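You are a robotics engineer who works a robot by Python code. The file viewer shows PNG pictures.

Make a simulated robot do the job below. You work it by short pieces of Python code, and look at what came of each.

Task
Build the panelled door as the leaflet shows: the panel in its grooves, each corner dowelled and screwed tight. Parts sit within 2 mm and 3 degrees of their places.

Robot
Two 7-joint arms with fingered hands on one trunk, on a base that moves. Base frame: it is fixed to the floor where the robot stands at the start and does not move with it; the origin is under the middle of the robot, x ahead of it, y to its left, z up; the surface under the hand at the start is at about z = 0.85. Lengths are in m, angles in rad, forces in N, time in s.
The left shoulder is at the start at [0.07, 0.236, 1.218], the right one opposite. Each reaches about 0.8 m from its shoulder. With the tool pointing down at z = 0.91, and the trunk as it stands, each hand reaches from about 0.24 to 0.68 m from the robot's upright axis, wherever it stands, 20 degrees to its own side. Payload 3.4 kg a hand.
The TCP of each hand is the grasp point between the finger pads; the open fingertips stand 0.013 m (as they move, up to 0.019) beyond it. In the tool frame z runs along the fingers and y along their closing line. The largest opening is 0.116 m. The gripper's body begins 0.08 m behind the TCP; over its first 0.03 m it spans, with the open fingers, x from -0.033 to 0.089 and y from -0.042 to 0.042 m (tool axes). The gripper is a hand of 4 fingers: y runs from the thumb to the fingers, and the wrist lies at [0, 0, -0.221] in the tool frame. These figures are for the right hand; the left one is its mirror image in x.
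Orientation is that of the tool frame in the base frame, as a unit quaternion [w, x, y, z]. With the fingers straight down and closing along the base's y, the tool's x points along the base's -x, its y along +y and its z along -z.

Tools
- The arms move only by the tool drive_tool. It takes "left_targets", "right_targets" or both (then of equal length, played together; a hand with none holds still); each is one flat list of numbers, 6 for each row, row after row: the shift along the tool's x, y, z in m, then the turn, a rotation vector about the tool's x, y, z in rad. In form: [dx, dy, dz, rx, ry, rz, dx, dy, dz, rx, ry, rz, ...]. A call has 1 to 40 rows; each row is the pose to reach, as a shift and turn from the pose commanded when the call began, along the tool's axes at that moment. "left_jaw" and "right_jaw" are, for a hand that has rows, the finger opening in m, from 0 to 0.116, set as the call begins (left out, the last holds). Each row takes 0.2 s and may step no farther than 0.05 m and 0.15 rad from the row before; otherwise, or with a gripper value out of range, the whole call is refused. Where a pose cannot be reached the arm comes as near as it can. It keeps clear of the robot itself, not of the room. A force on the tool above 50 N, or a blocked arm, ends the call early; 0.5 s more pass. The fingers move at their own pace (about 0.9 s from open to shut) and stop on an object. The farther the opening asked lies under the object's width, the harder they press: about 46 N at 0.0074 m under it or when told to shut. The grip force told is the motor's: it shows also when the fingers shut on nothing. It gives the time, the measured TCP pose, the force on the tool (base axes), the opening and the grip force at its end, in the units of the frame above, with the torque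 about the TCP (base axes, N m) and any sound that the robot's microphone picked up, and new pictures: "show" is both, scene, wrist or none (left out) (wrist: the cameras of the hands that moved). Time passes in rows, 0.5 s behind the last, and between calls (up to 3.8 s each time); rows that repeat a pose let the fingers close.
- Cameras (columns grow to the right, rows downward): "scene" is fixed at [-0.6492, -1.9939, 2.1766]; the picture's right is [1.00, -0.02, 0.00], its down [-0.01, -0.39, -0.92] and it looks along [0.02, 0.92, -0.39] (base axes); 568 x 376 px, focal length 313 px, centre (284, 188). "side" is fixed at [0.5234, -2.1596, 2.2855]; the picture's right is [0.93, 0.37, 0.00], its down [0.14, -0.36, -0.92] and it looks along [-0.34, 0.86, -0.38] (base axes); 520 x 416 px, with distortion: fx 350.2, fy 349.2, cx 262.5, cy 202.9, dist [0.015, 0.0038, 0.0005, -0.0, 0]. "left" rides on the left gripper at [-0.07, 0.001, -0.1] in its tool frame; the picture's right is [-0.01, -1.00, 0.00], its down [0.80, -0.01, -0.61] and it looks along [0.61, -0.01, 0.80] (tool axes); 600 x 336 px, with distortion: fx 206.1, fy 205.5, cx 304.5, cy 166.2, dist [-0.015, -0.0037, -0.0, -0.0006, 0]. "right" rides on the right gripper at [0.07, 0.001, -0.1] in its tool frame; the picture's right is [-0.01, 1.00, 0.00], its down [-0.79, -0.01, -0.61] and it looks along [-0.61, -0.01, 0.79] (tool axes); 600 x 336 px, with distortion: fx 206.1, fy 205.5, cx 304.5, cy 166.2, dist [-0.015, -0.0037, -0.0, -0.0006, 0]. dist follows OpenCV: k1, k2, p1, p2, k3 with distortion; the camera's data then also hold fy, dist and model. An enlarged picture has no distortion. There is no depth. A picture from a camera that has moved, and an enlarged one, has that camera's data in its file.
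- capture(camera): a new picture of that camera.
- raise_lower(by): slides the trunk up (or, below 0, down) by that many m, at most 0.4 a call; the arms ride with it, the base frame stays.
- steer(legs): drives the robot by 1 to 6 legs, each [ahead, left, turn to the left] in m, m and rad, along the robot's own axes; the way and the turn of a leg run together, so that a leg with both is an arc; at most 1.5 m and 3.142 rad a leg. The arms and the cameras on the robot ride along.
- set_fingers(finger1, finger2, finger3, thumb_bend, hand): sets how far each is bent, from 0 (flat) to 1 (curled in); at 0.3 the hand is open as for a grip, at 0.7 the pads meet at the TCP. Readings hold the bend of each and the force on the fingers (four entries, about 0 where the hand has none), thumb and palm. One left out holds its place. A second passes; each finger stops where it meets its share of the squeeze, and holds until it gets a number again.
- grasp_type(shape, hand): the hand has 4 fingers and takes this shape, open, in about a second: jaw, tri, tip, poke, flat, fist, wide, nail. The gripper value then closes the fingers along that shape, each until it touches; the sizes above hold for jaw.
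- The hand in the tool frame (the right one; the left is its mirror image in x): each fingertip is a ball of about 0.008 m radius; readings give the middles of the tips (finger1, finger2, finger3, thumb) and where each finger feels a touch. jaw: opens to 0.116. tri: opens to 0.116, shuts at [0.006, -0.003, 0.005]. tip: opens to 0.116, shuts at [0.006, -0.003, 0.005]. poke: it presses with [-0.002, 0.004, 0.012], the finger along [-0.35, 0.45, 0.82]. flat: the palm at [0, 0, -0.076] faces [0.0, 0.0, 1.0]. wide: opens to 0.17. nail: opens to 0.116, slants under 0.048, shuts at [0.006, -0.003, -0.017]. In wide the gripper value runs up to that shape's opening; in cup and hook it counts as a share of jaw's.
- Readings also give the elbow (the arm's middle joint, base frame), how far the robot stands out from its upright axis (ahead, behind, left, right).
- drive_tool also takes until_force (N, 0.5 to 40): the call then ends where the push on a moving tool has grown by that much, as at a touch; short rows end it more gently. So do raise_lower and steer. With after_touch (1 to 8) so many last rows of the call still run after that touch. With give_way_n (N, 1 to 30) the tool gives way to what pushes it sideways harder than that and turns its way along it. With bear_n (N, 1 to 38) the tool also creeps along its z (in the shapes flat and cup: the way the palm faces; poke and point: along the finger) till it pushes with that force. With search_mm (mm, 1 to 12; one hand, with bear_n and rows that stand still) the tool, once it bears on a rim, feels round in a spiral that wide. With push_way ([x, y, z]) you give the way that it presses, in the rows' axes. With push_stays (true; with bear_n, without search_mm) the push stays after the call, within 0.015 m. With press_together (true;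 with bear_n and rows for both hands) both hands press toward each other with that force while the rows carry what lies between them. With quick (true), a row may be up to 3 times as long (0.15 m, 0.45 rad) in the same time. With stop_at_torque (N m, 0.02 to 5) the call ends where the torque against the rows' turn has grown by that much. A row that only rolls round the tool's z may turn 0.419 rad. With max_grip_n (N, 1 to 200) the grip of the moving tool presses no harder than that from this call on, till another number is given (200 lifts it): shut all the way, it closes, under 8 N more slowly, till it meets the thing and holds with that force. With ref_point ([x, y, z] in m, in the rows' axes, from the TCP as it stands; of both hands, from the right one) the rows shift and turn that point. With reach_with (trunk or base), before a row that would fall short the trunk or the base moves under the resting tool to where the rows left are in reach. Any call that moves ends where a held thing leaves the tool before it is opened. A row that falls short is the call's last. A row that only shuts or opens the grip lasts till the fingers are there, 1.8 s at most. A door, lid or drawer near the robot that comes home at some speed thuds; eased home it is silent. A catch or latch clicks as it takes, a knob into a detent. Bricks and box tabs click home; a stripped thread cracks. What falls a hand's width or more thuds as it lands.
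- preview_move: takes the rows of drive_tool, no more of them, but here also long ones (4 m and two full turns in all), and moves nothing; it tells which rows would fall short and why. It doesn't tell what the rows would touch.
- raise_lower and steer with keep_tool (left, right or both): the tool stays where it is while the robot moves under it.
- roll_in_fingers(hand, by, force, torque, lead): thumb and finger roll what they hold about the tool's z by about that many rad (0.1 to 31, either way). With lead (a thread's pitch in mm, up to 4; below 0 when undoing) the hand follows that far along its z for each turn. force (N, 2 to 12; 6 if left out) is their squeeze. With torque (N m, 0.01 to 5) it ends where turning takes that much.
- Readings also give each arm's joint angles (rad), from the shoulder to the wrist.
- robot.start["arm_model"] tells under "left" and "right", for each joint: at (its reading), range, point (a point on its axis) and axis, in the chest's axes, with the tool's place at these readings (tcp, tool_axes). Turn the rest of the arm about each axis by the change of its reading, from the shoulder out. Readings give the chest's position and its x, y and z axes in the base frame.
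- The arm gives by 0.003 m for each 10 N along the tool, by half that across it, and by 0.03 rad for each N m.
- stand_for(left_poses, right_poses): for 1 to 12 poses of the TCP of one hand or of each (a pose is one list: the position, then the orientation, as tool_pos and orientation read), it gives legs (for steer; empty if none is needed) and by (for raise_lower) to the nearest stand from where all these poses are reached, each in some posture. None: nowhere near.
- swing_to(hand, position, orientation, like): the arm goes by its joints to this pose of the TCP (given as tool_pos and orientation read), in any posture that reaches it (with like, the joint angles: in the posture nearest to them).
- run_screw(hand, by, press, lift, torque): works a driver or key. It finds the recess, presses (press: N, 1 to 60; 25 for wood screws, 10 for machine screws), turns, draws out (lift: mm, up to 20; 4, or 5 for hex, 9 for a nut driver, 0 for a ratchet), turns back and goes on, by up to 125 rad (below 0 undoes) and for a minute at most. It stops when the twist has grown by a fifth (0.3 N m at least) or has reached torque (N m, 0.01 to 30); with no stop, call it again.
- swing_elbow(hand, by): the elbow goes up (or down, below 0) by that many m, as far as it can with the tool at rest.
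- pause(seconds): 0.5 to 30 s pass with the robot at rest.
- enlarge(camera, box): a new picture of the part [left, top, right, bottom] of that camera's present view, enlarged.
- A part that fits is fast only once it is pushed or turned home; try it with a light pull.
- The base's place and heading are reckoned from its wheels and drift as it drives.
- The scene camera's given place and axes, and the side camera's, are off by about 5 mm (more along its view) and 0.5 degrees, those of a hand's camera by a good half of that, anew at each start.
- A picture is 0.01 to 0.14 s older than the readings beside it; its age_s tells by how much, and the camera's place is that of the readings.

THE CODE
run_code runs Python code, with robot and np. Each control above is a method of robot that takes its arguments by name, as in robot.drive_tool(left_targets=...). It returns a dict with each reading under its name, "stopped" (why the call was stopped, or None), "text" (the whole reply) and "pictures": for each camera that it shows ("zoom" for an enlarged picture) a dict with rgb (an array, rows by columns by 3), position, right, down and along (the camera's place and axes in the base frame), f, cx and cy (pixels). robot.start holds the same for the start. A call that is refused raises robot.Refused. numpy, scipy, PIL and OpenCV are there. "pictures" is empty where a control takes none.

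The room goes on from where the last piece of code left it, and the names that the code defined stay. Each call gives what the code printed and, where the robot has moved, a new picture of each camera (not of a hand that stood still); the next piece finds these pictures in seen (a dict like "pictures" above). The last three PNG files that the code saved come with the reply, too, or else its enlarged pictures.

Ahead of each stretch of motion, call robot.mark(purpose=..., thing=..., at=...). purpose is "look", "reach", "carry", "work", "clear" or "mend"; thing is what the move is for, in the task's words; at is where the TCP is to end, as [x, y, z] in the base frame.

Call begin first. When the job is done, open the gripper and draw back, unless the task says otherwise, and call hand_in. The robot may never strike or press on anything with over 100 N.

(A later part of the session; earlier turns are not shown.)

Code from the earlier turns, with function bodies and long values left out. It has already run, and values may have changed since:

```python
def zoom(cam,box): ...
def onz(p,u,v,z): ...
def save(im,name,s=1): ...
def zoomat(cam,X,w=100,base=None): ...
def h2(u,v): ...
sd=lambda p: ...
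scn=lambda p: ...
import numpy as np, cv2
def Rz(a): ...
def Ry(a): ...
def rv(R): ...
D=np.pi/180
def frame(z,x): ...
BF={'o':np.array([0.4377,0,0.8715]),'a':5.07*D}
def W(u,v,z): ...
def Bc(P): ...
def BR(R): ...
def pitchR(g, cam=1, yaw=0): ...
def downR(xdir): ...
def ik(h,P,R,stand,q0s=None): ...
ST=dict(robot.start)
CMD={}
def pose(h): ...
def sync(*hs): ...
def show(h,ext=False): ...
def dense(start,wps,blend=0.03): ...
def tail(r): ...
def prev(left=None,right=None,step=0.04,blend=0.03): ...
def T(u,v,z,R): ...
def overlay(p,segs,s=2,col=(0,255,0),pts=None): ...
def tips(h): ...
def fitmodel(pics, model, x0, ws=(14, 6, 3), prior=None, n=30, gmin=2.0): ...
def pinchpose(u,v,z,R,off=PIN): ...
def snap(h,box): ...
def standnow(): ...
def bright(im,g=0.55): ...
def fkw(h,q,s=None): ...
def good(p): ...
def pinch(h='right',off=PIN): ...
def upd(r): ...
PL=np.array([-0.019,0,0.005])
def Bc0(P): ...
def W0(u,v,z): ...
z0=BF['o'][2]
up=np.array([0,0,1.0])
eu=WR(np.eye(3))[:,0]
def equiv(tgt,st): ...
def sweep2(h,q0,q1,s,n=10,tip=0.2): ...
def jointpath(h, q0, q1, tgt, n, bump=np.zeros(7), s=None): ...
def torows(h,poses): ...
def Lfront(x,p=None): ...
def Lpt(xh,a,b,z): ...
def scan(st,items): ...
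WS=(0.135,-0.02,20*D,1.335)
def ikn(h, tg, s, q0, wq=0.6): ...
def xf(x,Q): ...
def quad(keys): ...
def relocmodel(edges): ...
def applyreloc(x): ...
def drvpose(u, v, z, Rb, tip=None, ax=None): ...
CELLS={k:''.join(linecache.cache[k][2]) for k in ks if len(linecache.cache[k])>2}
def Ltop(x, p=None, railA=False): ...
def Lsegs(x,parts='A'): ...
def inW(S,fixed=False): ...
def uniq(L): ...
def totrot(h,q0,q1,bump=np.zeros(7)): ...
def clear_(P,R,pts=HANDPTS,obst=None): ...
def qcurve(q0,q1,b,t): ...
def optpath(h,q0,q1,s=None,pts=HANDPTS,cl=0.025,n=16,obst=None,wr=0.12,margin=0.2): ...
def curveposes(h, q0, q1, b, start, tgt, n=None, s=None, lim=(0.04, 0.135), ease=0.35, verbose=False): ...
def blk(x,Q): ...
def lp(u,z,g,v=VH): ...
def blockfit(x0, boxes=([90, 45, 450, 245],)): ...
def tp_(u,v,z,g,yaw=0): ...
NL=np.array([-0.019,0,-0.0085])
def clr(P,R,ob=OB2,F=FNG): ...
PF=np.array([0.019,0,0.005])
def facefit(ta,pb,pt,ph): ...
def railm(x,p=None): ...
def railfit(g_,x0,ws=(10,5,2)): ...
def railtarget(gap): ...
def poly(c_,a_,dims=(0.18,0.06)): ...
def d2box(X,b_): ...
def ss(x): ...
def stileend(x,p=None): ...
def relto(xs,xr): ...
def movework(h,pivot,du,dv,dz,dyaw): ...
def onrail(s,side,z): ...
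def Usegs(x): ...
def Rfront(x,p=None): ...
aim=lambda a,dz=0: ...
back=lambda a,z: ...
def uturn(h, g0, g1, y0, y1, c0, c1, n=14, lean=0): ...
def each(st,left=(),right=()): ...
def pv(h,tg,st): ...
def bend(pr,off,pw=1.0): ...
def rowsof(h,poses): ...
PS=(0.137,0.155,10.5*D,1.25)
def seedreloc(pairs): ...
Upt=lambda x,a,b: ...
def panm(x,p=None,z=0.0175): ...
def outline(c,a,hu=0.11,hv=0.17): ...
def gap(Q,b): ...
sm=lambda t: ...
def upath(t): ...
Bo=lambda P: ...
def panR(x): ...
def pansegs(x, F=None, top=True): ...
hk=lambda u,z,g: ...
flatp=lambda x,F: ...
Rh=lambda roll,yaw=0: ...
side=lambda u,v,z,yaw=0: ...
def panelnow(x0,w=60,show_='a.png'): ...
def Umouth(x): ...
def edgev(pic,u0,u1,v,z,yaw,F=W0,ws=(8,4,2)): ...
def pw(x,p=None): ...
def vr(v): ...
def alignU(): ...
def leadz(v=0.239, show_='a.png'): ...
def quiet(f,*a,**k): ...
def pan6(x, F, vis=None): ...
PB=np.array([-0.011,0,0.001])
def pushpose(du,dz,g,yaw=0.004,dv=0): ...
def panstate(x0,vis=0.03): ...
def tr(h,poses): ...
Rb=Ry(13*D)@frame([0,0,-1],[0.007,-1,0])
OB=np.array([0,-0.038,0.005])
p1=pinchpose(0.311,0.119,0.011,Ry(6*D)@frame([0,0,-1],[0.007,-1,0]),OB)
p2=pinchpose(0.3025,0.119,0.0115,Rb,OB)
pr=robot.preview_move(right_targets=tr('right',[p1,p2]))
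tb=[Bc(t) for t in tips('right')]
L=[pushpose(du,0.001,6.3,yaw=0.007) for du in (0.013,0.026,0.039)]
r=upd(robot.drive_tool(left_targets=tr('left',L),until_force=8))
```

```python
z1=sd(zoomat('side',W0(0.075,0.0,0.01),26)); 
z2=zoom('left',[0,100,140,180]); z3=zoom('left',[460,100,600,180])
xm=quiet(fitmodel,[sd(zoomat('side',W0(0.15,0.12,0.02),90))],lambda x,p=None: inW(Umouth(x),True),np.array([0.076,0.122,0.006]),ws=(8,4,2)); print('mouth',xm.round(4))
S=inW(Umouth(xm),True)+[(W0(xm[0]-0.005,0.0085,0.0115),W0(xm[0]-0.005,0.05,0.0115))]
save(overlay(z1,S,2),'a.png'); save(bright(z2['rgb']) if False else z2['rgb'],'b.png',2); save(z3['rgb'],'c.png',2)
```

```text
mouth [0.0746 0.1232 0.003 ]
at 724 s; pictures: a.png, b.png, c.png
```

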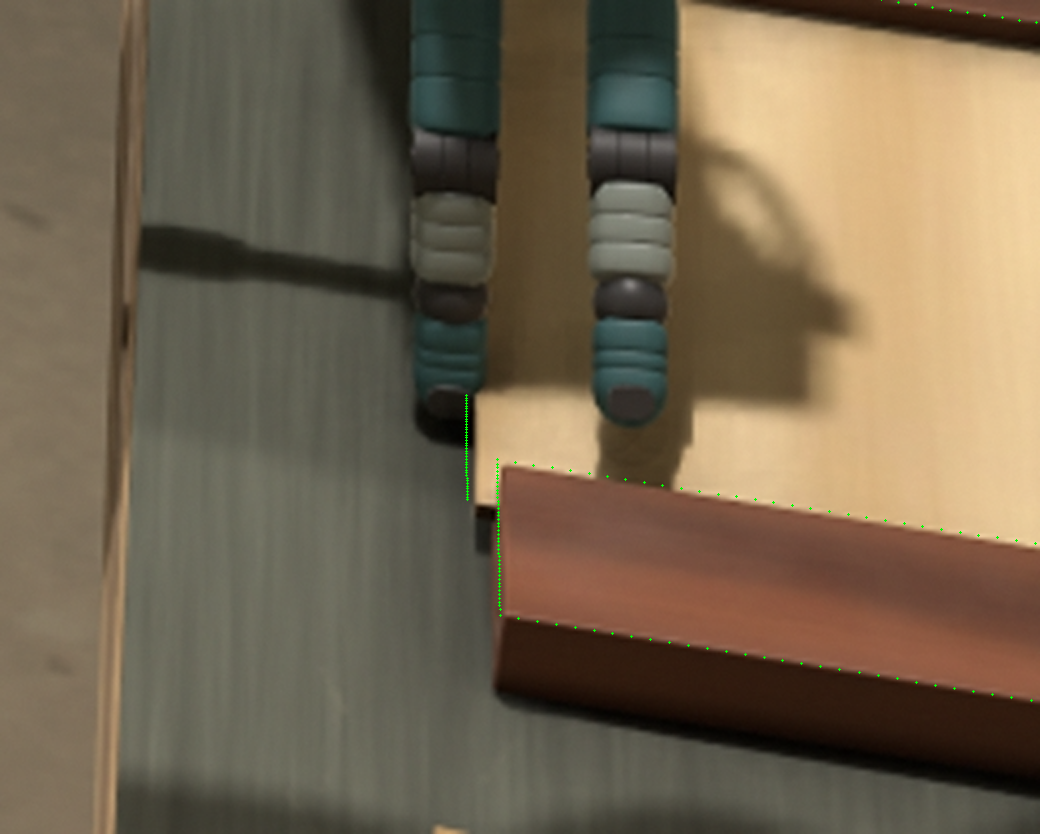

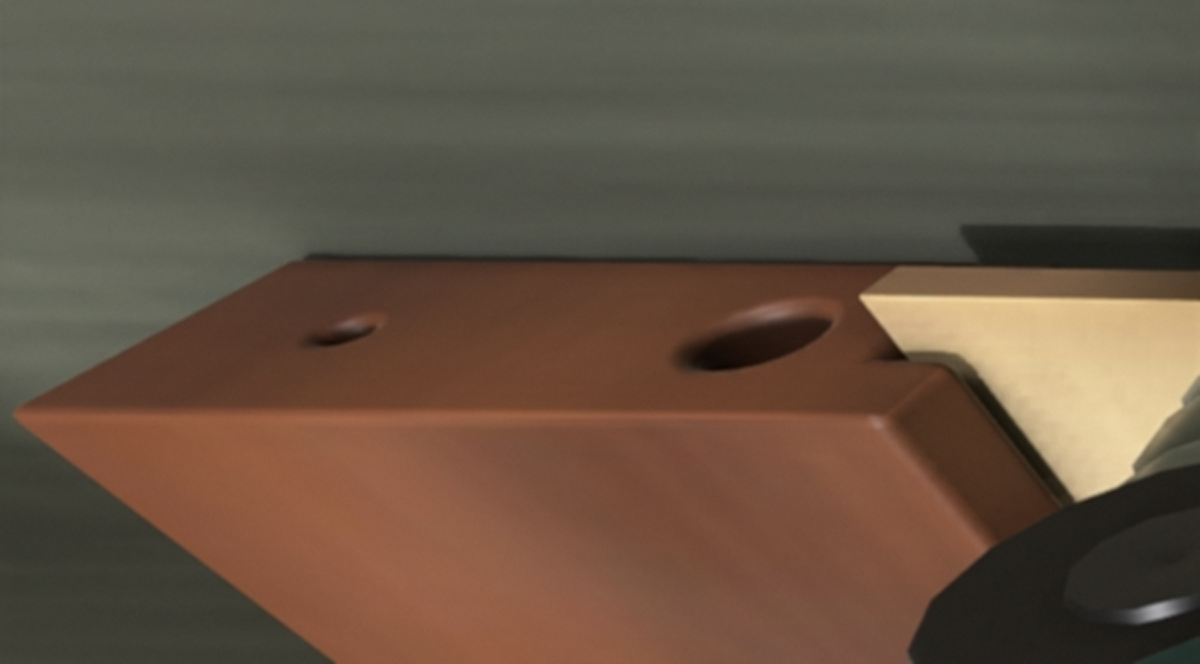

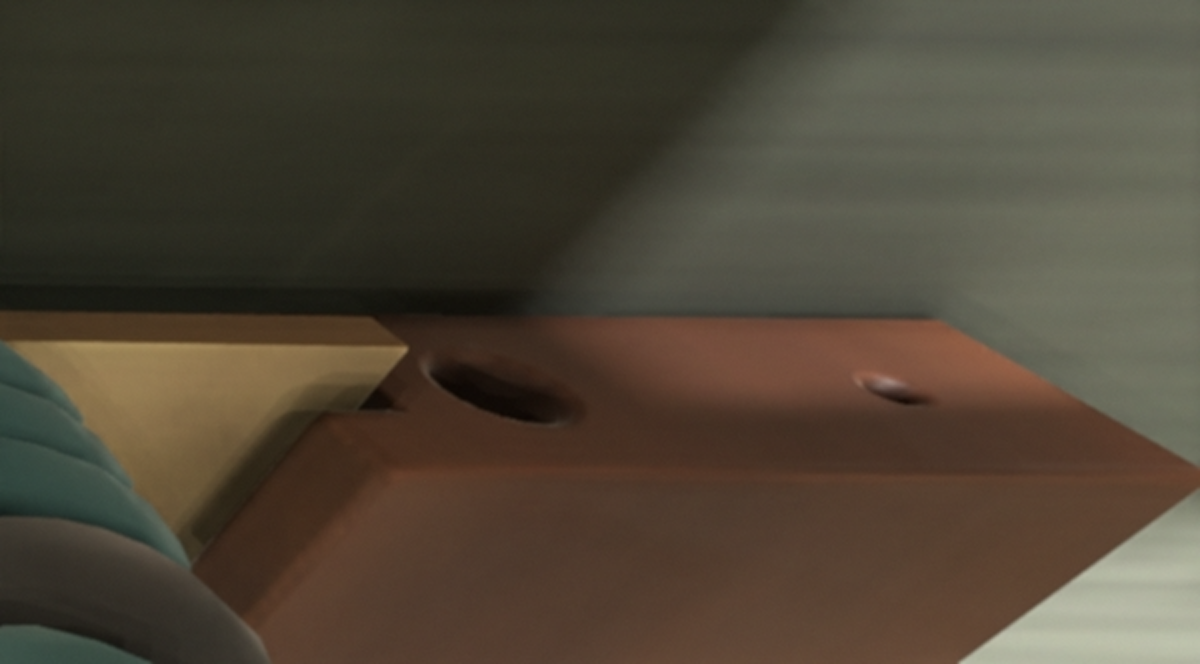

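```python
ks=sorted(CELLS.keys(),key=lambda k:int(k[4:])); print(len(ks),ks[0],ks[-1])
import linecache,re
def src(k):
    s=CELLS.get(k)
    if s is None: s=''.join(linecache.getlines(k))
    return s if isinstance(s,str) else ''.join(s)
allk=['code%d'%i for i in range(0,325)]
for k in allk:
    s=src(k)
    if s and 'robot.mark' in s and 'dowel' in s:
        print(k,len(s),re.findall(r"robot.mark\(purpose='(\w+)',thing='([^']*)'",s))
```

```text
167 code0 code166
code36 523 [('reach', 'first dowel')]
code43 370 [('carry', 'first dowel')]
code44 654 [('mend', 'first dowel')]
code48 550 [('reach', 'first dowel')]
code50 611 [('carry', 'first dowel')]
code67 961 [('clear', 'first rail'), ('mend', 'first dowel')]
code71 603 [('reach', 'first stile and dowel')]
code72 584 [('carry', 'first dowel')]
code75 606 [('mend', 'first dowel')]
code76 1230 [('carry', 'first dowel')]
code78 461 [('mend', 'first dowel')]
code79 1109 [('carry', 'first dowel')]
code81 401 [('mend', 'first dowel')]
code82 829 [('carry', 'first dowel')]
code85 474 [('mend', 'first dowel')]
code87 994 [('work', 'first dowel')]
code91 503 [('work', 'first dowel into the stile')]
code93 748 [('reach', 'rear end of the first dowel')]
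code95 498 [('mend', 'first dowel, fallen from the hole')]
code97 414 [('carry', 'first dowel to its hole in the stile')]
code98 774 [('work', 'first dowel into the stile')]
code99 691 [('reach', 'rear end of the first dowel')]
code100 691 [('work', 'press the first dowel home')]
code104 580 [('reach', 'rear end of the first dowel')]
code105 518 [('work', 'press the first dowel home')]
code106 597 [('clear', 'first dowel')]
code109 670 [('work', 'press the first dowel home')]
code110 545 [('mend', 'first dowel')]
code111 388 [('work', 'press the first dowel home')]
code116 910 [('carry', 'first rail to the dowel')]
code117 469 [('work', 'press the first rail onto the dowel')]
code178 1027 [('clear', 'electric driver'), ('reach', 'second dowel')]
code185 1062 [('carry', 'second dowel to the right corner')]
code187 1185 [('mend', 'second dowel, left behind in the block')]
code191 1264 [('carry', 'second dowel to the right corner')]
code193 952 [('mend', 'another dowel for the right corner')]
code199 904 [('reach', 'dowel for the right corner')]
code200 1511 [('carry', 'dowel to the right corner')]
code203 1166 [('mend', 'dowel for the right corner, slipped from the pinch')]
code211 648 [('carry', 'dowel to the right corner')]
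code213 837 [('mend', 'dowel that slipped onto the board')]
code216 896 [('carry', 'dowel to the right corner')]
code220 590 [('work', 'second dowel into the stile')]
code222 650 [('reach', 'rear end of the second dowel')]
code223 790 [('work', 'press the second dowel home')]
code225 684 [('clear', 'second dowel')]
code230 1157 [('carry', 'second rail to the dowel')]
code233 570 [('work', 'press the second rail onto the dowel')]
at 724 s; pictures: none, as the robot has not moved
```

```python
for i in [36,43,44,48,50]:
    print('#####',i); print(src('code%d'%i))
zs=sd(zoomat('side',W0(0.10,-0.26,0.03),34)); zc=scn(zoomat('scene',W0(0.10,-0.26,0.03),34))
save(zs,'a.png',2); save(zc,'b.png',2)
```

```text
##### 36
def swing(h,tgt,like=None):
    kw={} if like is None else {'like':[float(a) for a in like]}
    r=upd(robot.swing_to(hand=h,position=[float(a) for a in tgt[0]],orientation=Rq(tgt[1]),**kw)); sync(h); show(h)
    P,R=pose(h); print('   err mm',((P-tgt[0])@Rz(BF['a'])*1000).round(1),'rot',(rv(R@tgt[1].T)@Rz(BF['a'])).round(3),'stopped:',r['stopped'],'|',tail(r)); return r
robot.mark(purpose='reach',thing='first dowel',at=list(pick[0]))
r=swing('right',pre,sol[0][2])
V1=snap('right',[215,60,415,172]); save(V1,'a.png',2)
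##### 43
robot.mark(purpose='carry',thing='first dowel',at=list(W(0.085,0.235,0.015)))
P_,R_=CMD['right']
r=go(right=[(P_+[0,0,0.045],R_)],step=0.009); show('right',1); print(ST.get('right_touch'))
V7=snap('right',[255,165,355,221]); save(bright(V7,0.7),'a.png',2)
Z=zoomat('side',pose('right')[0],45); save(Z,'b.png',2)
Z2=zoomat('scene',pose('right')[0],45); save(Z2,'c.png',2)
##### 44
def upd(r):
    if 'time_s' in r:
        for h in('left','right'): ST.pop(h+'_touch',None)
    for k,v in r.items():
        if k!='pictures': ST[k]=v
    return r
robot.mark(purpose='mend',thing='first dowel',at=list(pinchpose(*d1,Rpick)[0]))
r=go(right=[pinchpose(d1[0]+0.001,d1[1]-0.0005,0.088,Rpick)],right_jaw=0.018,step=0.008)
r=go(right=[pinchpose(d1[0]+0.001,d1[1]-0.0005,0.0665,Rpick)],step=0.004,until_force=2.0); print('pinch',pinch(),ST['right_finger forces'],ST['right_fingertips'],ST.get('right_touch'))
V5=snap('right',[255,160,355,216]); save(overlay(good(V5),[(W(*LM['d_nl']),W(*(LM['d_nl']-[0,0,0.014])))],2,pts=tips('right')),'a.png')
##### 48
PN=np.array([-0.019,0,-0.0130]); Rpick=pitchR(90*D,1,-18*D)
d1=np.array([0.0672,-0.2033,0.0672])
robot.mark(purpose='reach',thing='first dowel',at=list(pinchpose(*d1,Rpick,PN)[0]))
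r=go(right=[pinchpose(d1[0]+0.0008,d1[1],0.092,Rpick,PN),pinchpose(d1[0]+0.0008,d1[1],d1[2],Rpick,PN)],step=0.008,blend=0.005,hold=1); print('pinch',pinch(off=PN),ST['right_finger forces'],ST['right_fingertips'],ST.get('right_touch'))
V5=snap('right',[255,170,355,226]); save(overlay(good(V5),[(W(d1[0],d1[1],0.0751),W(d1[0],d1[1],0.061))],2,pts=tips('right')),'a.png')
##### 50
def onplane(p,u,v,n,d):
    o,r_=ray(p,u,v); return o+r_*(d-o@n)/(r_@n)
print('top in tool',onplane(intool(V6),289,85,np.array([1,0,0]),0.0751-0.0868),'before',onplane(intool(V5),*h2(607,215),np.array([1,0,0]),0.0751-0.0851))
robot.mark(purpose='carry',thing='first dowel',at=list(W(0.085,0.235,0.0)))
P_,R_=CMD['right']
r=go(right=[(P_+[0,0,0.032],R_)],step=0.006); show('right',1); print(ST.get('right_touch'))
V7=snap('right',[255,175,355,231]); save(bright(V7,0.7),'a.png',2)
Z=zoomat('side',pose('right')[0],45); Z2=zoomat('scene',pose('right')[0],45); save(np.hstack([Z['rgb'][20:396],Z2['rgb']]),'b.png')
at 724 s; pictures: a.png, b.png
```

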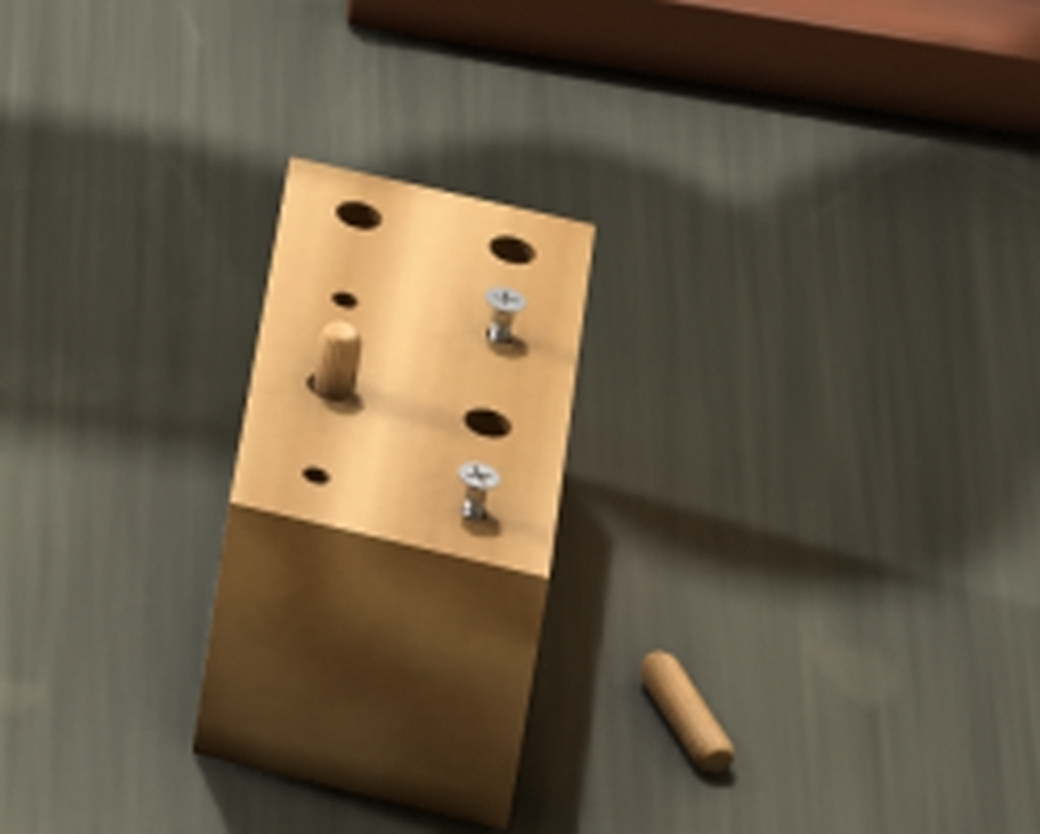

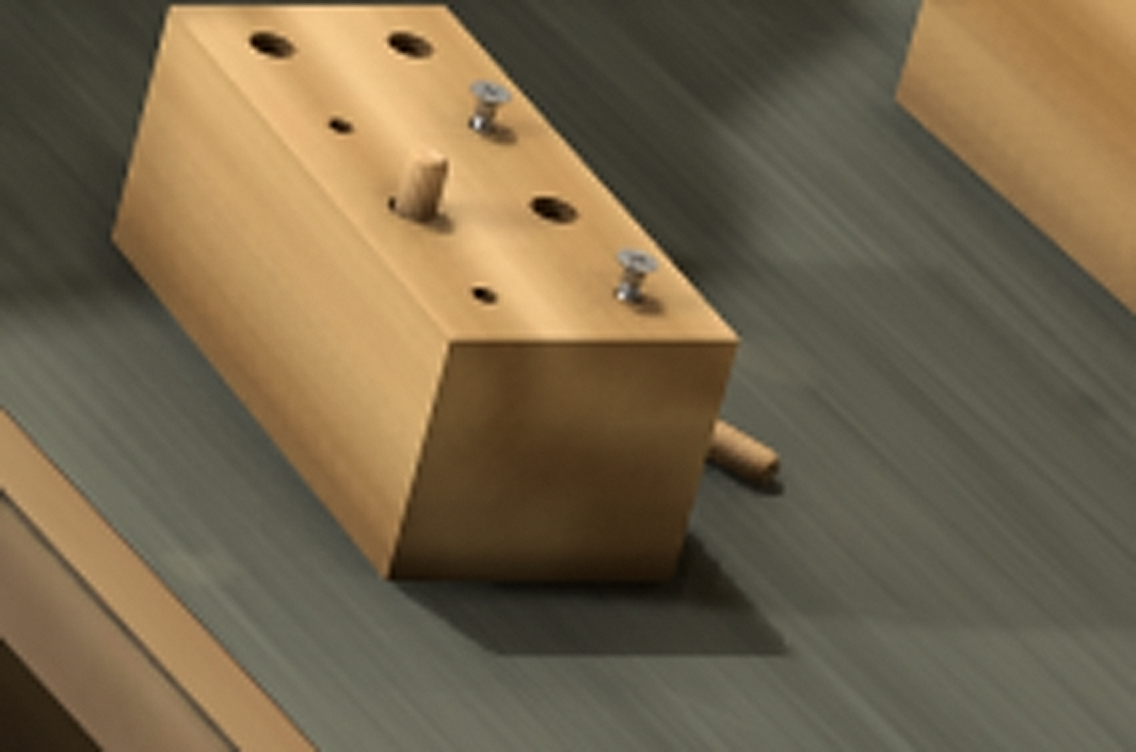

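```python
print(standnow(),WS,PS,BF)
```

```text
(0.1419, 0.1548, 0.203, 1.2489) (0.135, -0.02, 0.3490658503988659, 1.335) (0.137, 0.155, 0.1832595714594046, 1.25) {'o': array([ 0.4393, -0.0024,  0.8715]), 'a': np.float64(0.09720872000152239)}
at 724 s; pictures: none, as the robot has not moved
```

```python
print(PL,PF,NL)
qL0=np.array(ST['left_joint angles']); qR0=np.array(ST['right_joint angles'])
def ikq(h,tg,s,q0):
    r=ik(h,tg[0],tg[1],s,[np.array(q0,float)])[0]; return r
def standB(u,v,hd,cz):
    p=W(u,v,0); return (p[0],p[1],BF['a']+hd*D,cz)
sn=standnow(); print('now B',Bc(np.array([sn[0],sn[1],z0])),np.degrees(sn[2]-BF['a']))
print('shoulders',[Bc(fkw(h,np.array(ST[h+'_joint angles']),sn)[2][1]) for h in('left','right')])
TL={'bR':pinchpose(0.303,-0.002,0.01,pitchR(10*D,1,0),PL),'bL':pinchpose(0.303,0.248,0.01,pitchR(10*D,1,0),PL)}
TR={'hR':pinchpose(0.05,-0.002,0.0,downR(np.pi),NL),'hL':pinchpose(0.05,0.248,0.0,downR(np.pi),NL),'D4':pinchpose(0.061,-0.266,0.07,downR(np.pi),NL),'D3':pinchpose(0.14,-0.275,0.0,downR(-30*D),NL),'sB':T(0.367,-0.10,0.0155,downR(np.pi/2)),'sBc':T(0.35,0.03,0.0155,downR(np.pi/2)),'sBf':T(0.03,0.123,0.0155,downR(np.pi/2))}
for st in [sn]+[standB(u,v,hd,cz) for u,v,hd,cz in [(-0.28,0.185,-25,1.25),(-0.28,0.12,-20,1.25),(-0.28,0.10,-10,1.25),(-0.28,0.08,-15,1.25),(-0.28,0.05,-10,1.25),(-0.28,0.05,-10,1.2),(-0.28,0.0,0,1.2)]]:
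    print('stand',np.round(st,3))
    print('  L',{k:(lambda r:(r[0],r[1],float(r[2][3])))(ikq('left',t,st,qL0)) for k,t in TL.items()})
    out={}
    for k,t in TR.items():
        q0=qR0.copy(); q0[6]={'D3':2.4,'sB':0.6,'sBc':0.6,'sBf':0.6}.get(k,-0.8); r=ikq('right',t,st,q0); out[k]=(r[0],r[1],float(r[2][3]),float(r[2][6]))
    print('  R',out)
```

```text
[-0.019  0.     0.005] [0.019 0.    0.005] [-0.019   0.     -0.0085]
now B [-0.2808  0.1853  0.    ] 6.0613938531995295
shoulders [array([-0.2358,  0.4284,  0.3778]), array([-0.1859, -0.0411,  0.3776])]
stand [0.142 0.155 0.203 1.249]
  L {'bR': (False, 0.0, 0.62), 'bL': (True, 0.31, 0.63)}
  R {'hR': (True, 0.16, 2.36, -0.26), 'hL': (True, 0.62, 1.83, 0.22), 'D4': (True, 0.4, 2.12, -1.3), 'D3': (True, 0.73, 1.56, 2.27), 'sB': (True, 0.46, 0.5, 0.13), 'sBc': (True, 0.66, 0.74, 0.49), 'sBf': (True, 0.28, 2.23, 1.69)}
stand [ 0.143  0.155 -0.339  1.25 ]
  L {'bR': (True, 0.45, 0.68), 'bL': (True, 0.73, 1.62)}
  R {'hR': (True, 0.64, 1.88, -0.52), 'hL': (True, 0.06, 1.32, -0.32), 'D4': (True, 0.63, 1.7, -1.28), 'D3': (True, 0.69, 0.85, 2.06), 'sB': (False, 0.14, 0.2, 0.04), 'sBc': (False, 0.0, 0.27, 0.27), 'sBf': (True, 0.46, 1.75, 1.31)}
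stand [ 0.149  0.09  -0.252  1.25 ]
  L {'bR': (True, 0.58, 0.91), 'bL': (True, 0.76, 1.6)}
  R {'hR': (True, 0.62, 1.89, -0.31), 'hL': (False, 0.0, 1.25, -0.29), 'D4': (True, 0.59, 1.93, -1.05), 'D3': (True, 0.64, 1.22, 2.34), 'sB': (False, 0.13, 0.2, 0.14), 'sBc': (False, 0.0, 0.3, 0.38), 'sBf': (True, 0.34, 1.66, 1.43)}
stand [ 0.151  0.07  -0.077  1.25 ]
  L {'bR': (True, 0.23, 0.5), 'bL': (True, 0.69, 1.4)}
  R {'hR': (True, 0.5, 2.02, -0.16), 'hL': (True, 0.01, 1.19, -0.14), 'D4': (True, 0.39, 2.12, -0.95), 'D3': (True, 0.54, 1.5, 2.46), 'sB': (False, 0.16, 0.2, 0.17), 'sBc': (False, 0.06, 0.2, 0.38), 'sBf': (True, 0.45, 1.76, 1.59)}
stand [ 0.153  0.05  -0.165  1.25 ]
  L {'bR': (True, 0.57, 0.93), 'bL': (True, 0.72, 1.52)}
  R {'hR': (True, 0.61, 1.9, -0.18), 'hL': (False, 0.0, 1.23, -0.21), 'D4': (True, 0.44, 2.07, -0.89), 'D3': (True, 0.53, 1.42, 2.47), 'sB': (False, 0.15, 0.2, 0.2), 'sBc': (False, 0.0, 0.27, 0.44), 'sBf': (True, 0.3, 1.61, 1.51)}
stand [ 0.156  0.02  -0.077  1.25 ]
  L {'bR': (True, 0.51, 0.88), 'bL': (True, 0.67, 1.43)}
  R {'hR': (True, 0.6, 1.92, -0.07), 'hL': (False, 0.0, 1.2, -0.15), 'D4': (True, 0.33, 2.19, -0.78), 'D3': (True, 0.44, 1.57, 2.56), 'sB': (False, 0.16, 0.2, 0.25), 'sBc': (False, 0.0, 0.21, 0.46), 'sBf': (True, 0.28, 1.58, 1.57)}
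stand [ 0.156  0.02  -0.077  1.2  ]
  L {'bR': (True, 0.55, 0.98), 'bL': (True, 0.61, 1.5)}
  R {'hR': (True, 0.51, 2.0, -0.02), 'hL': (False, 0.0, 1.29, -0.07), 'D4': (True, 0.28, 2.23, -0.77), 'D3': (True, 0.36, 1.65, 2.64), 'sB': (False, 0.16, 0.2, 0.24), 'sBc': (False, 0.0, 0.23, 0.47), 'sBf': (True, 0.28, 1.65, 1.63)}
stand [ 0.161 -0.03   0.097  1.2  ]
  L {'bR': (True, 0.37, 0.79), 'bL': (True, 0.64, 1.26)}
  R {'hR': (True, 0.48, 2.03, 0.17), 'hL': (False, 0.0, 1.19, 0.01), 'D4': (True, 0.09, 2.42, -0.58), 'D3': (True, 0.21, 1.88, 2.79), 'sB': (False, 0.17, 0.2, 0.32), 'sBc': (False, 0.07, 0.2, 0.54), 'sBf': (True, 0.29, 1.62, 1.75)}
at 724 s; pictures: none, as the robot has not moved
```

```python
print({k:v for k,v in ST.items() if 'stands' in k or 'trunk' in k or 'chest' in k})
res=[]
for v in (0.10,0.13,0.16,0.19):
  for hd in (-5,-12,-18,-25):
    for cz in (1.16,1.22):
        st=standB(-0.275,v,hd,cz)
        l=[ikq('left',t,st,qL0) for t in TL.values()]
        rr=[]
        for k in ('hR','hL','D4','D3'):
            q0=qR0.copy(); q0[6]={'D3':2.4}.get(k,-0.8); rr.append(ikq('right',TR[k],st,q0))
        print(v,hd,cz,'L q4',[(int(a[0]),float(a[2][3])) for a in l],'R margin',[(a[1] if a[0] else -1) for a in rr],'q4',[float(a[2][3]) for a in rr])
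save(zoomat('side',np.array([0.25,0.15,0.15]),130),'a.png',2); save(zoomat('scene',np.array([0.25,0.15,0.15]),150),'b.png',2)
```

```text
{'trunk travel left (down, up)': [-0.756, 0.184], 'stands out': [0.648, 0.263, 0.288, 0.351], 'chest position': [0.1446, 0.1518, 1.2489], 'chest axes': [[0.9788, 0.2049, -0.0035], [-0.2049, 0.9788, 0.0008], [0.0036, 0.0, 1.0]]}
0.1 -5 1.16 L q4 [(1, 0.46), (1, 1.41)] R margin [0.26, 0.11, 0.24, 0.44] q4 [2.25, 1.44, 2.28, 1.75]
0.1 -5 1.22 L q4 [(0, 0.23), (1, 1.35)] R margin [0.34, 0.11, 0.27, 0.48] q4 [2.17, 1.36, 2.25, 1.67]
0.1 -12 1.16 L q4 [(1, 0.89), (1, 1.58)] R margin [0.37, -1, 0.34, 0.47] q4 [2.14, 1.35, 2.17, 1.61]
0.1 -12 1.22 L q4 [(1, 0.79), (1, 1.52)] R margin [0.45, -1, 0.37, 0.51] q4 [2.06, 1.26, 2.14, 1.54]
0.1 -18 1.16 L q4 [(1, 1.12), (1, 1.7)] R margin [0.47, -1, 0.44, 0.51] q4 [2.04, 1.41, 2.07, 1.48]
0.1 -18 1.22 L q4 [(1, 1.04), (1, 1.64)] R margin [0.55, -1, 0.47, 0.55] q4 [1.96, 1.32, 2.04, 1.4]
0.1 -25 1.16 L q4 [(1, 1.33), (1, 1.83)] R margin [0.59, -1, 0.54, 0.58] q4 [1.93, 1.47, 1.94, 1.3]
0.1 -25 1.22 L q4 [(1, 1.26), (1, 1.77)] R margin [0.6, -1, 0.59, 0.62] q4 [1.85, 1.38, 1.92, 1.22]
0.13 -5 1.16 L q4 [(0, 0.32), (1, 1.38)] R margin [0.21, 0.22, 0.29, 0.53] q4 [2.3, 1.58, 2.22, 1.69]
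0.13 -5 1.22 L q4 [(0, 0.3), (1, 1.31)] R margin [0.3, 0.22, 0.32, 0.56] q4 [2.22, 1.5, 2.19, 1.61]
0.13 -12 1.16 L q4 [(1, 0.67), (1, 1.55)] R margin [0.32, 0.08, 0.39, 0.56] q4 [2.19, 1.46, 2.12, 1.56]
0.13 -12 1.22 L q4 [(1, 0.52), (1, 1.49)] R margin [0.41, 0.09, 0.42, 0.59] q4 [2.11, 1.38, 2.09, 1.48]
0.13 -18 1.16 L q4 [(1, 0.96), (1, 1.68)] R margin [0.42, -1, 0.49, 0.6] q4 [2.09, 1.4, 2.02, 1.42]
0.13 -18 1.22 L q4 [(1, 0.87), (1, 1.62)] R margin [0.5, -1, 0.52, 0.63] q4 [2.01, 1.3, 1.99, 1.34]
0.13 -25 1.16 L q4 [(1, 1.21), (1, 1.81)] R margin [0.54, -1, 0.53, 0.6] q4 [1.97, 1.46, 1.89, 1.24]
0.13 -25 1.22 L q4 [(1, 1.14), (1, 1.75)] R margin [0.62, -1, 0.59, 0.64] q4 [1.9, 1.36, 1.87, 1.15]
0.16 -5 1.16 L q4 [(0, 0.38), (1, 1.33)] R margin [0.17, 0.32, 0.36, 0.6] q4 [2.34, 1.71, 2.15, 1.62]
0.16 -5 1.22 L q4 [(0, 0.36), (1, 1.26)] R margin [0.26, 0.32, 0.39, 0.64] q4 [2.26, 1.63, 2.12, 1.55]
0.16 -12 1.16 L q4 [(0, 0.23), (1, 1.51)] R margin [0.29, 0.19, 0.45, 0.6] q4 [2.23, 1.59, 2.06, 1.49]
0.16 -12 1.22 L q4 [(0, 0.21), (1, 1.44)] R margin [0.37, 0.2, 0.48, 0.66] q4 [2.14, 1.51, 2.03, 1.41]
0.16 -18 1.16 L q4 [(1, 0.76), (1, 1.64)] R margin [0.39, 0.08, 0.49, 0.6] q4 [2.13, 1.49, 1.96, 1.35]
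0.16 -18 1.22 L q4 [(1, 0.64), (1, 1.58)] R margin [0.47, 0.09, 0.58, 0.66] q4 [2.05, 1.42, 1.93, 1.27]
0.16 -25 1.16 L q4 [(1, 1.06), (1, 1.78)] R margin [0.51, -1, 0.52, 0.6] q4 [2.01, 1.44, 1.83, 1.16]
0.16 -25 1.22 L q4 [(1, 0.98), (1, 1.72)] R margin [0.58, -1, 0.59, 0.65] q4 [1.93, 1.34, 1.81, 1.07]
0.19 -5 1.16 L q4 [(0, 0.44), (1, 1.26)] R margin [0.14, 0.42, 0.44, 0.61] q4 [2.37, 1.82, 2.08, 1.54]
0.19 -5 1.22 L q4 [(0, 0.42), (1, 1.19)] R margin [0.23, 0.42, 0.46, 0.7] q4 [2.28, 1.74, 2.05, 1.46]
0.19 -12 1.16 L q4 [(0, 0.26), (1, 1.45)] R margin [0.26, 0.29, 0.45, 0.6] q4 [2.25, 1.71, 1.98, 1.41]
0.19 -12 1.22 L q4 [(0, 0.24), (1, 1.39)] R margin [0.34, 0.3, 0.56, 0.68] q4 [2.17, 1.63, 1.96, 1.33]
0.19 -18 1.16 L q4 [(1, 0.39), (1, 1.59)] R margin [0.36, 0.19, 0.48, 0.6] q4 [2.15, 1.61, 1.89, 1.27]
0.19 -18 1.22 L q4 [(0, 0.21), (1, 1.53)] R margin [0.44, 0.2, 0.58, 0.67] q4 [2.07, 1.53, 1.86, 1.18]
0.19 -25 1.16 L q4 [(1, 0.87), (1, 1.74)] R margin [0.48, 0.06, 0.51, 0.6] q4 [2.03, 1.5, 1.76, 1.06]
0.19 -25 1.22 L q4 [(1, 0.77), (1, 1.68)] R margin [0.56, 0.08, 0.59, 0.66] q4 [1.95, 1.42, 1.74, 0.96]
at 724 s; pictures: a.png, b.png
```

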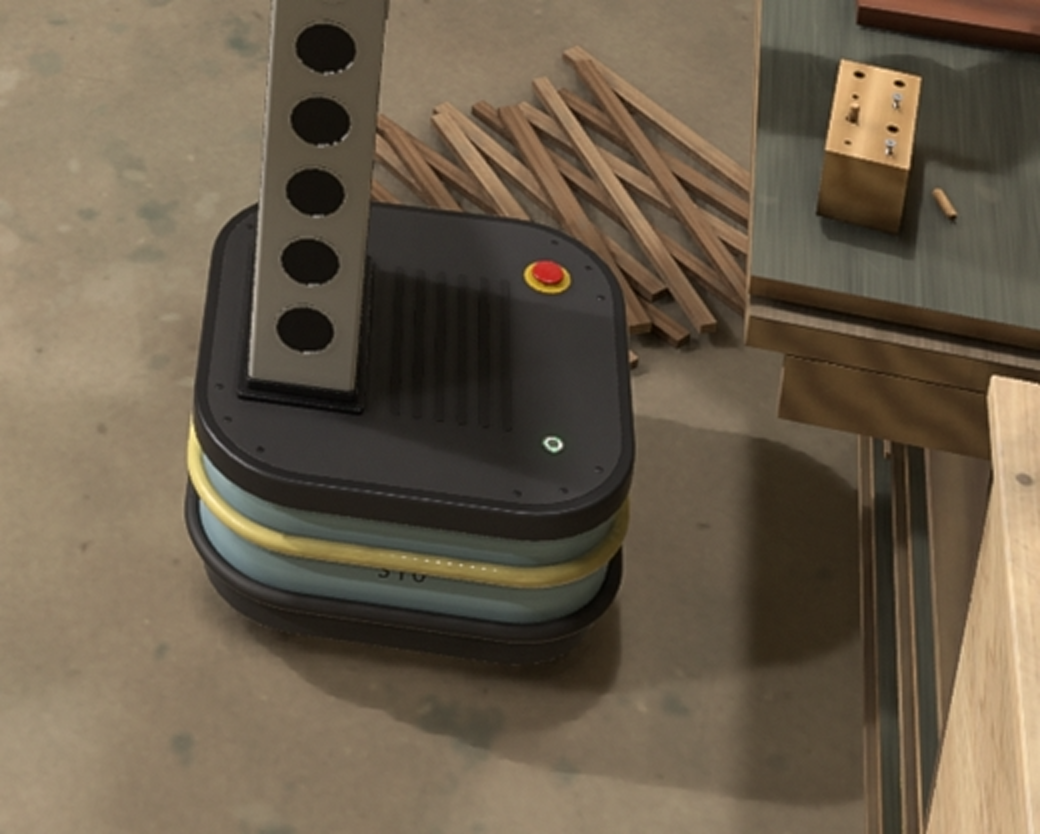

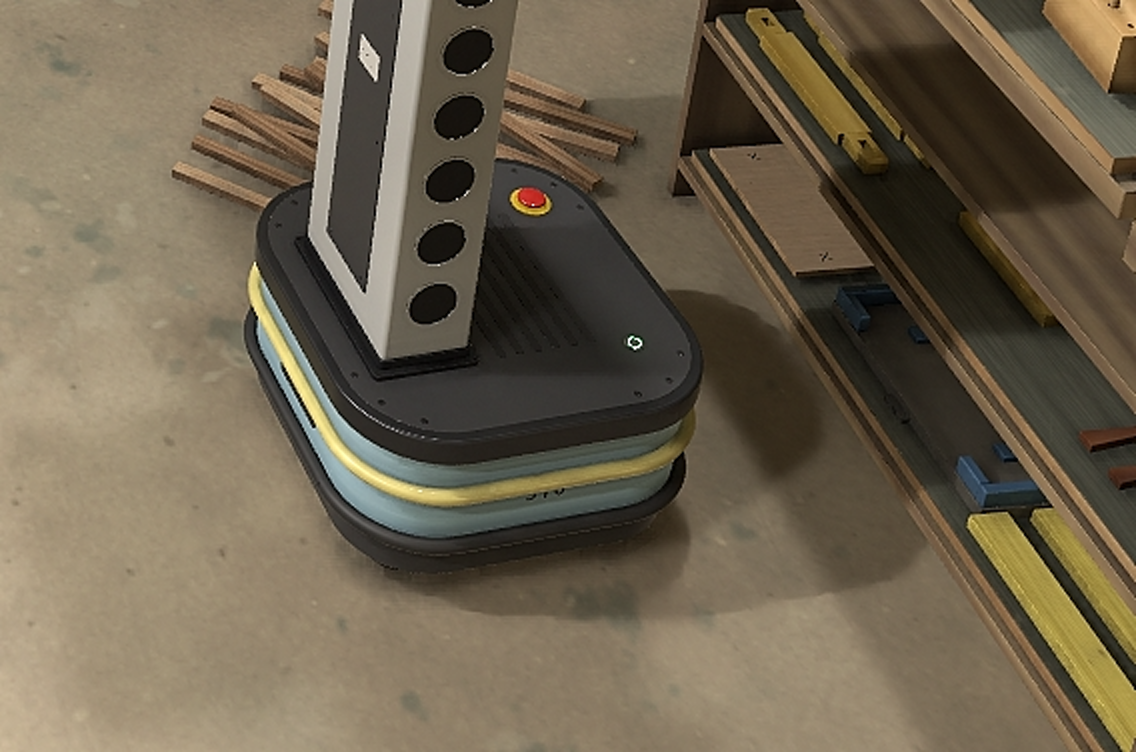

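```python
pts={'dtop':((340,329),(431,161)),'c_nl':((291,158),(172,6)),'c_fl':((596,225),(445,6)),'c_nr':((231,503),(450,343)),'c_fr':((549,578),(738,341)),'s_fm':((506,299),(490,94)),'s_fr':((479,476),(636,262)),'h_nl':((358,215),(272,44)),'h_fl':((512,250),(409,44)),'h_fr':((487,423),(553,209)),'h_s_nm':((344,299),(340,125)),'h_s_nr':((315,475),(484,294))}
BK={}
for k,(a_,b_) in pts.items():
    zz={'dtop':0.0752,'s_fm':0.0705,'s_fr':0.0705}.get(k,0.061)
    A=Bc0(onz(zs,*h2(*a_),z0+zz)); B=Bc0(onz(zc,*h2(*b_),z0+zz)); BK[k]=A; print(k,A,B)
print('D3',Bc0(onz(zs,*h2(657,667),z0+0.004)),Bc0(onz(zs,*h2(717,758),z0+0.004)))
```

```text
dtop [ 0.0646 -0.2643  0.0752] [ 0.0643 -0.2662  0.0752]
c_nl [ 0.0571 -0.1883  0.061 ] [ 0.0582 -0.1874  0.061 ]
c_fl [ 0.1169 -0.1938  0.061 ] [ 0.1173 -0.1936  0.061 ]
c_nr [ 0.0456 -0.3075  0.061 ] [ 0.0449 -0.3081  0.061 ]
c_fr [ 0.105  -0.3136  0.061 ] [ 0.1045 -0.3137  0.061 ]
s_fm [ 0.0973 -0.2381  0.0705] [ 0.0965 -0.2384  0.0705]
s_fr [ 0.0911 -0.298   0.0705] [ 0.0902 -0.298   0.0705]
h_nl [ 0.0702 -0.2043  0.061 ] [ 0.0714 -0.2032  0.061 ]
h_fl [ 0.1002 -0.2074  0.061 ] [ 0.1009 -0.2063  0.061 ]
h_fr [ 0.0943 -0.2671  0.061 ] [ 0.0948 -0.2663  0.061 ]
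h_s_nm [ 0.0673 -0.2339  0.061 ] [ 0.0682 -0.2331  0.061 ]
h_s_nr [ 0.0614 -0.2938  0.061 ] [ 0.0621 -0.293   0.061 ]
D3 [ 0.1341 -0.2587  0.004 ] [ 0.1446 -0.2843  0.004 ]
at 724 s; pictures: none, as the robot has not moved
```

```python
sync()
d4=np.array([0.0645,-0.265,0.0752]); DTp=np.array([-0.019,0,-0.0138]); Rp=downR(np.pi)
Pr,Rr_=CMD['right']; Pl,Rl=CMD['left']
wr=[(Pr+0.005*eu+0.006*up,Rr_),(Pr+0.004*eu+0.045*up,Rr_),T(0.17,-0.02,0.12,downR(235*D)),pinchpose(d4[0],d4[1]+0.02,0.14,Rp,DTp),pinchpose(d4[0],d4[1],0.125,Rp,DTp)]
RbL=pitchR(14*D,1,0)
wl=[(Pl-0.006*eu+0.003*up,Rl),(Pl-0.004*eu+0.05*up,Rl),pinchpose(0.16,0.22,0.08,pitchR(10*D,1,0),PL),pinchpose(0.29,0.248,0.07,RbL,PL),pinchpose(0.308,0.248,0.055,RbL,PL)]
r=prev(left=wl,right=wr,step=0.045,blend=0.02)
```

```text
every row is in reach | left fingertips at the last pose, as now bent (base frame): [[0.73, 0.211, 0.928], [0.764, 0.187, 0.956], [0.745, 0.375, 0.957], [0.717, 0.342, 0.929]] | right fingertips at the last pose, as now bent (base frame): [[0.487, -0.25, 0.983], [0.525, -0.246, 0.983], [0.529, -0.292, 0.98], [0.491, -0.295, 0.98]]
at 724 s; pictures: scene, side
```

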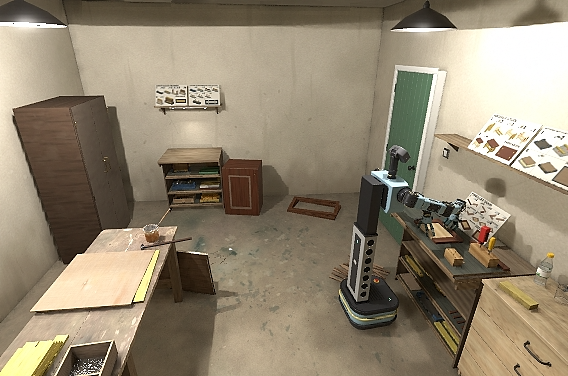

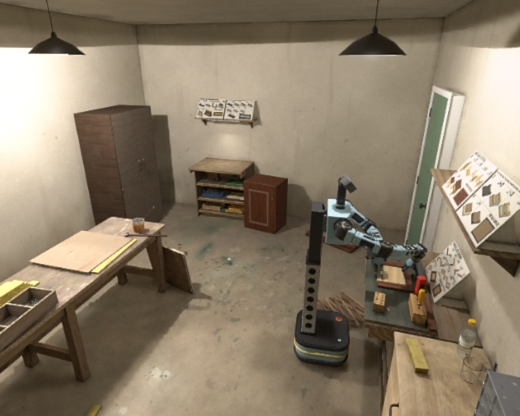

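```python
def run(left=None,right=None,check=True,ext=0,**kw):
    G={h:list(w) for h,w in (('left',left),('right',right)) if w is not None}
    n=max(len(w) for w in G.values())
    for h in G: G[h]+= [G[h][-1]]*(n-len(G[h]))
    a={h+'_targets':rowsof(h,w) for h,w in G.items()}
    if check:
        p=robot.preview_move(**a); assert p['text'].startswith('every row is in reach'),p['text'][:500]
    r=upd(robot.drive_tool(**a,**kw))
    for h,w in G.items():
        P,R=pose(h)
        if r['stopped'] or any(k in kw for k in('bear_n','give_way_n','reach_with')): sync(h)
        elif np.linalg.norm(P-w[-1][0])>0.015: print('FELL SHORT',h); sync(h)
        else: CMD[h]=w[-1]
        show(h,ext); print('   err mm',((P-w[-1][0])@Rz(BF['a'])*1000).round(1),'rot',(rv(R@w[-1][1].T)@Rz(BF['a'])).round(3))
    print('t',ST['time_s'],'stopped:',r['stopped'],'|',' | '.join(s for s in tail(r).split(' | ') if 'joints allow' not in s and not s.startswith('stopped')))
    return r
def epath(a,wps,n,blend=0.02,ease=0.5):
    at,L=dense(a,wps,blend); return [at(L*((1-ease)*t+ease*(3*t*t-2*t**3))) for t in np.arange(1,n+1)/n]
pr_=[wr[0]]+epath(wr[0],wr[1:],19); pl_=[wl[0]]+epath(wl[0],wl[1:],19)
torows('right',pr_); torows('left',pl_)
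robot.mark(purpose='reach',thing='third dowel',at=[float(x) for x in pinchpose(*d4,Rp,DTp)[0]])
r=run(left=pl_,right=pr_,right_jaw=0.062)
if not r['stopped']:
    r=upd(robot.grasp_type(shape='nail',hand='right')); show('right',1)
    Vx=snap('right',[150,60,450,228]); g=good(Vx); save(overlay(g,[(W(*d4),W(d4[0],d4[1],0.061))],2),'a.png')
    save(zoomat('side',W0(0.15,0.0,0.05),120),'b.png',2)
```

```text
right max step 0.032 0.119
left max step 0.022 0.012
left B [0.0814 0.1221 0.0257] z [ 0.112  0.005 -0.994] x [0.994 0.009 0.112] F [ 0.3 -0.1  0.4] T [-0.03  0.01  0.02] w 0.1157 gf 0.0 q [ 0.96 -0.01 -1.45  1.61  0.84 -1.69 -0.14]
   err mm [-243.8 -125.9  -38.7] rot [0.003 0.132 0.009]
right B [0.2719 0.1167 0.0446] z [-0.229  0.003 -0.973] x [ 0.008 -1.    -0.005] F [-0.6  0.6 -0.6] T [-0.02  0.03  0.03] w 0.0605 gf 0.2 q [ 1.29  0.29 -1.45  0.92  1.49 -1.61 -2.42]
   err mm [226.4 381.7 -66.6] rot [0.185 0.178 1.571]
t 725.5 stopped: stopped in row 4 (left hand): the held thing left the tool; the commanded pose is now the measured one | stops so far: 1, the hardest at 51 N
at 725 s; pictures: scene, right, left, side
```

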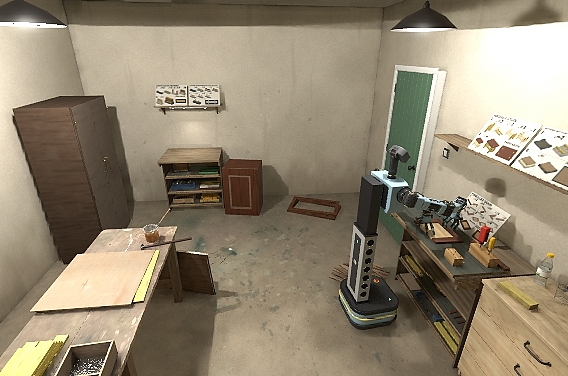

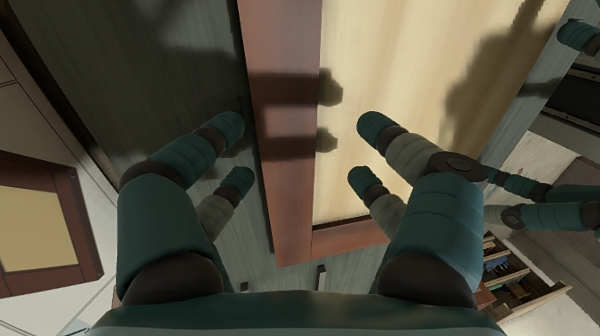

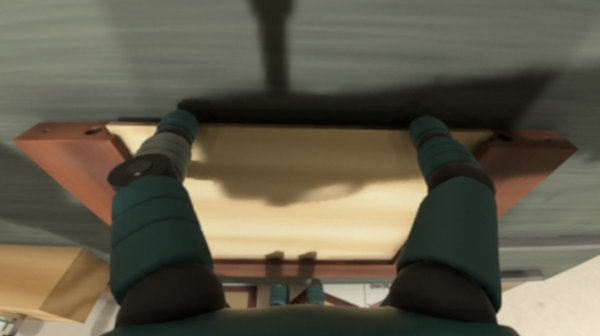

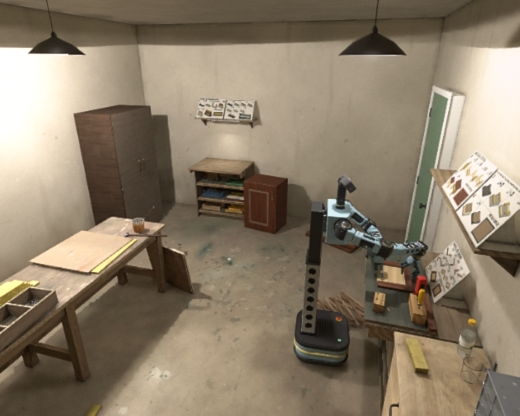

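```python
pr_=epath(CMD['right'],[(CMD['right'][0]+0.025*up,CMD['right'][1])]+wr[2:],17); pl_=epath(CMD['left'],[(CMD['left'][0]+0.04*up,CMD['left'][1])]+wl[2:],17,ease=0.2)
torows('right',pr_); torows('left',pl_)
r=run(left=pl_,right=pr_,left_jaw=0.012,ext=1)
if not r['stopped']:
    r=upd(robot.grasp_type(shape='nail',hand='right')); show('right',1)
    Vx=snap('right',[150,60,450,228]); g=good(Vx); save(overlay(g,[(W(*d4),W(d4[0],d4[1],0.061))],2),'a.png')
    save(zoomat('side',W0(0.15,0.0,0.05),120),'b.png',2)
```

```text
right max step 0.035 0.13
left max step 0.022 0.011
left B [0.3269 0.2491 0.0637] z [ 0.238 -0.002 -0.971] x [ 0.971 -0.002  0.238] F [-0.   0.8 -0.1] T [ 0.    0.02 -0.03] w 0.0114 gf 0.2 q [ 1.21 -0.   -1.23  0.87  0.93 -1.4  -0.87]
   tips [[-0.0195, 0.0146, 0.0044], [0.0188, 0.014, 0.005], [0.0191, -0.0146, 0.0055], [-0.0189, -0.0133, 0.0048]] bend [0.66, 0.66, 0.66, 0.66] ff [0.0, 0.0, 0.1, 0.2, 0.0, 0.1]
   err mm [ 1.7  1.1 -0.7] rot [-0.001  0.004 -0.003]
right B [ 0.0436 -0.265   0.1103] z [ 0.002 -0.004 -1.   ] x [-1.    -0.001 -0.002] F [-0.4 -0.5 -0.4] T [-0.02  0.    0.05] w 0.0611 gf 0.1 q [ 1.18  2.04 -1.44  2.18  1.58 -1.29 -1.32]
   tips [[0.0189, 0.0389, 0.0042], [-0.019, 0.0381, 0.0042], [-0.019, -0.0384, 0.0037], [0.0187, -0.0378, 0.0042]] bend [0.49, 0.49, 0.48, 0.48] ff [0.0, 0.0, 0.0, 0.0, 0.0, 0.0]
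   err mm [-1.9  0.  -0.9] rot [-0.004 -0.002  0.001]
t 729.5 stopped: None | stops so far: 1, the hardest at 51 N
right B [ 0.0438 -0.2648  0.1103] z [ 0.002 -0.004 -1.   ] x [-1.    -0.001 -0.002] F [-0.2 -0.4 -0.7] T [-0.02 -0.04 -0.03] w 0.1145 gf 0.0 q [ 1.18  2.04 -1.44  2.18  1.58 -1.29 -1.31]
   tips [[0.0189, 0.0661, 0.0054], [-0.0192, 0.0655, 0.0053], [-0.0187, -0.0643, 0.0055], [0.019, -0.0654, 0.0047]] bend [0.3, 0.3, 0.31, 0.31] ff [0.0, 0.0, 0.0, 0.1, 0.0, 0.0]
at 730 s; pictures: scene, right, left, side, a.png, b.png
```

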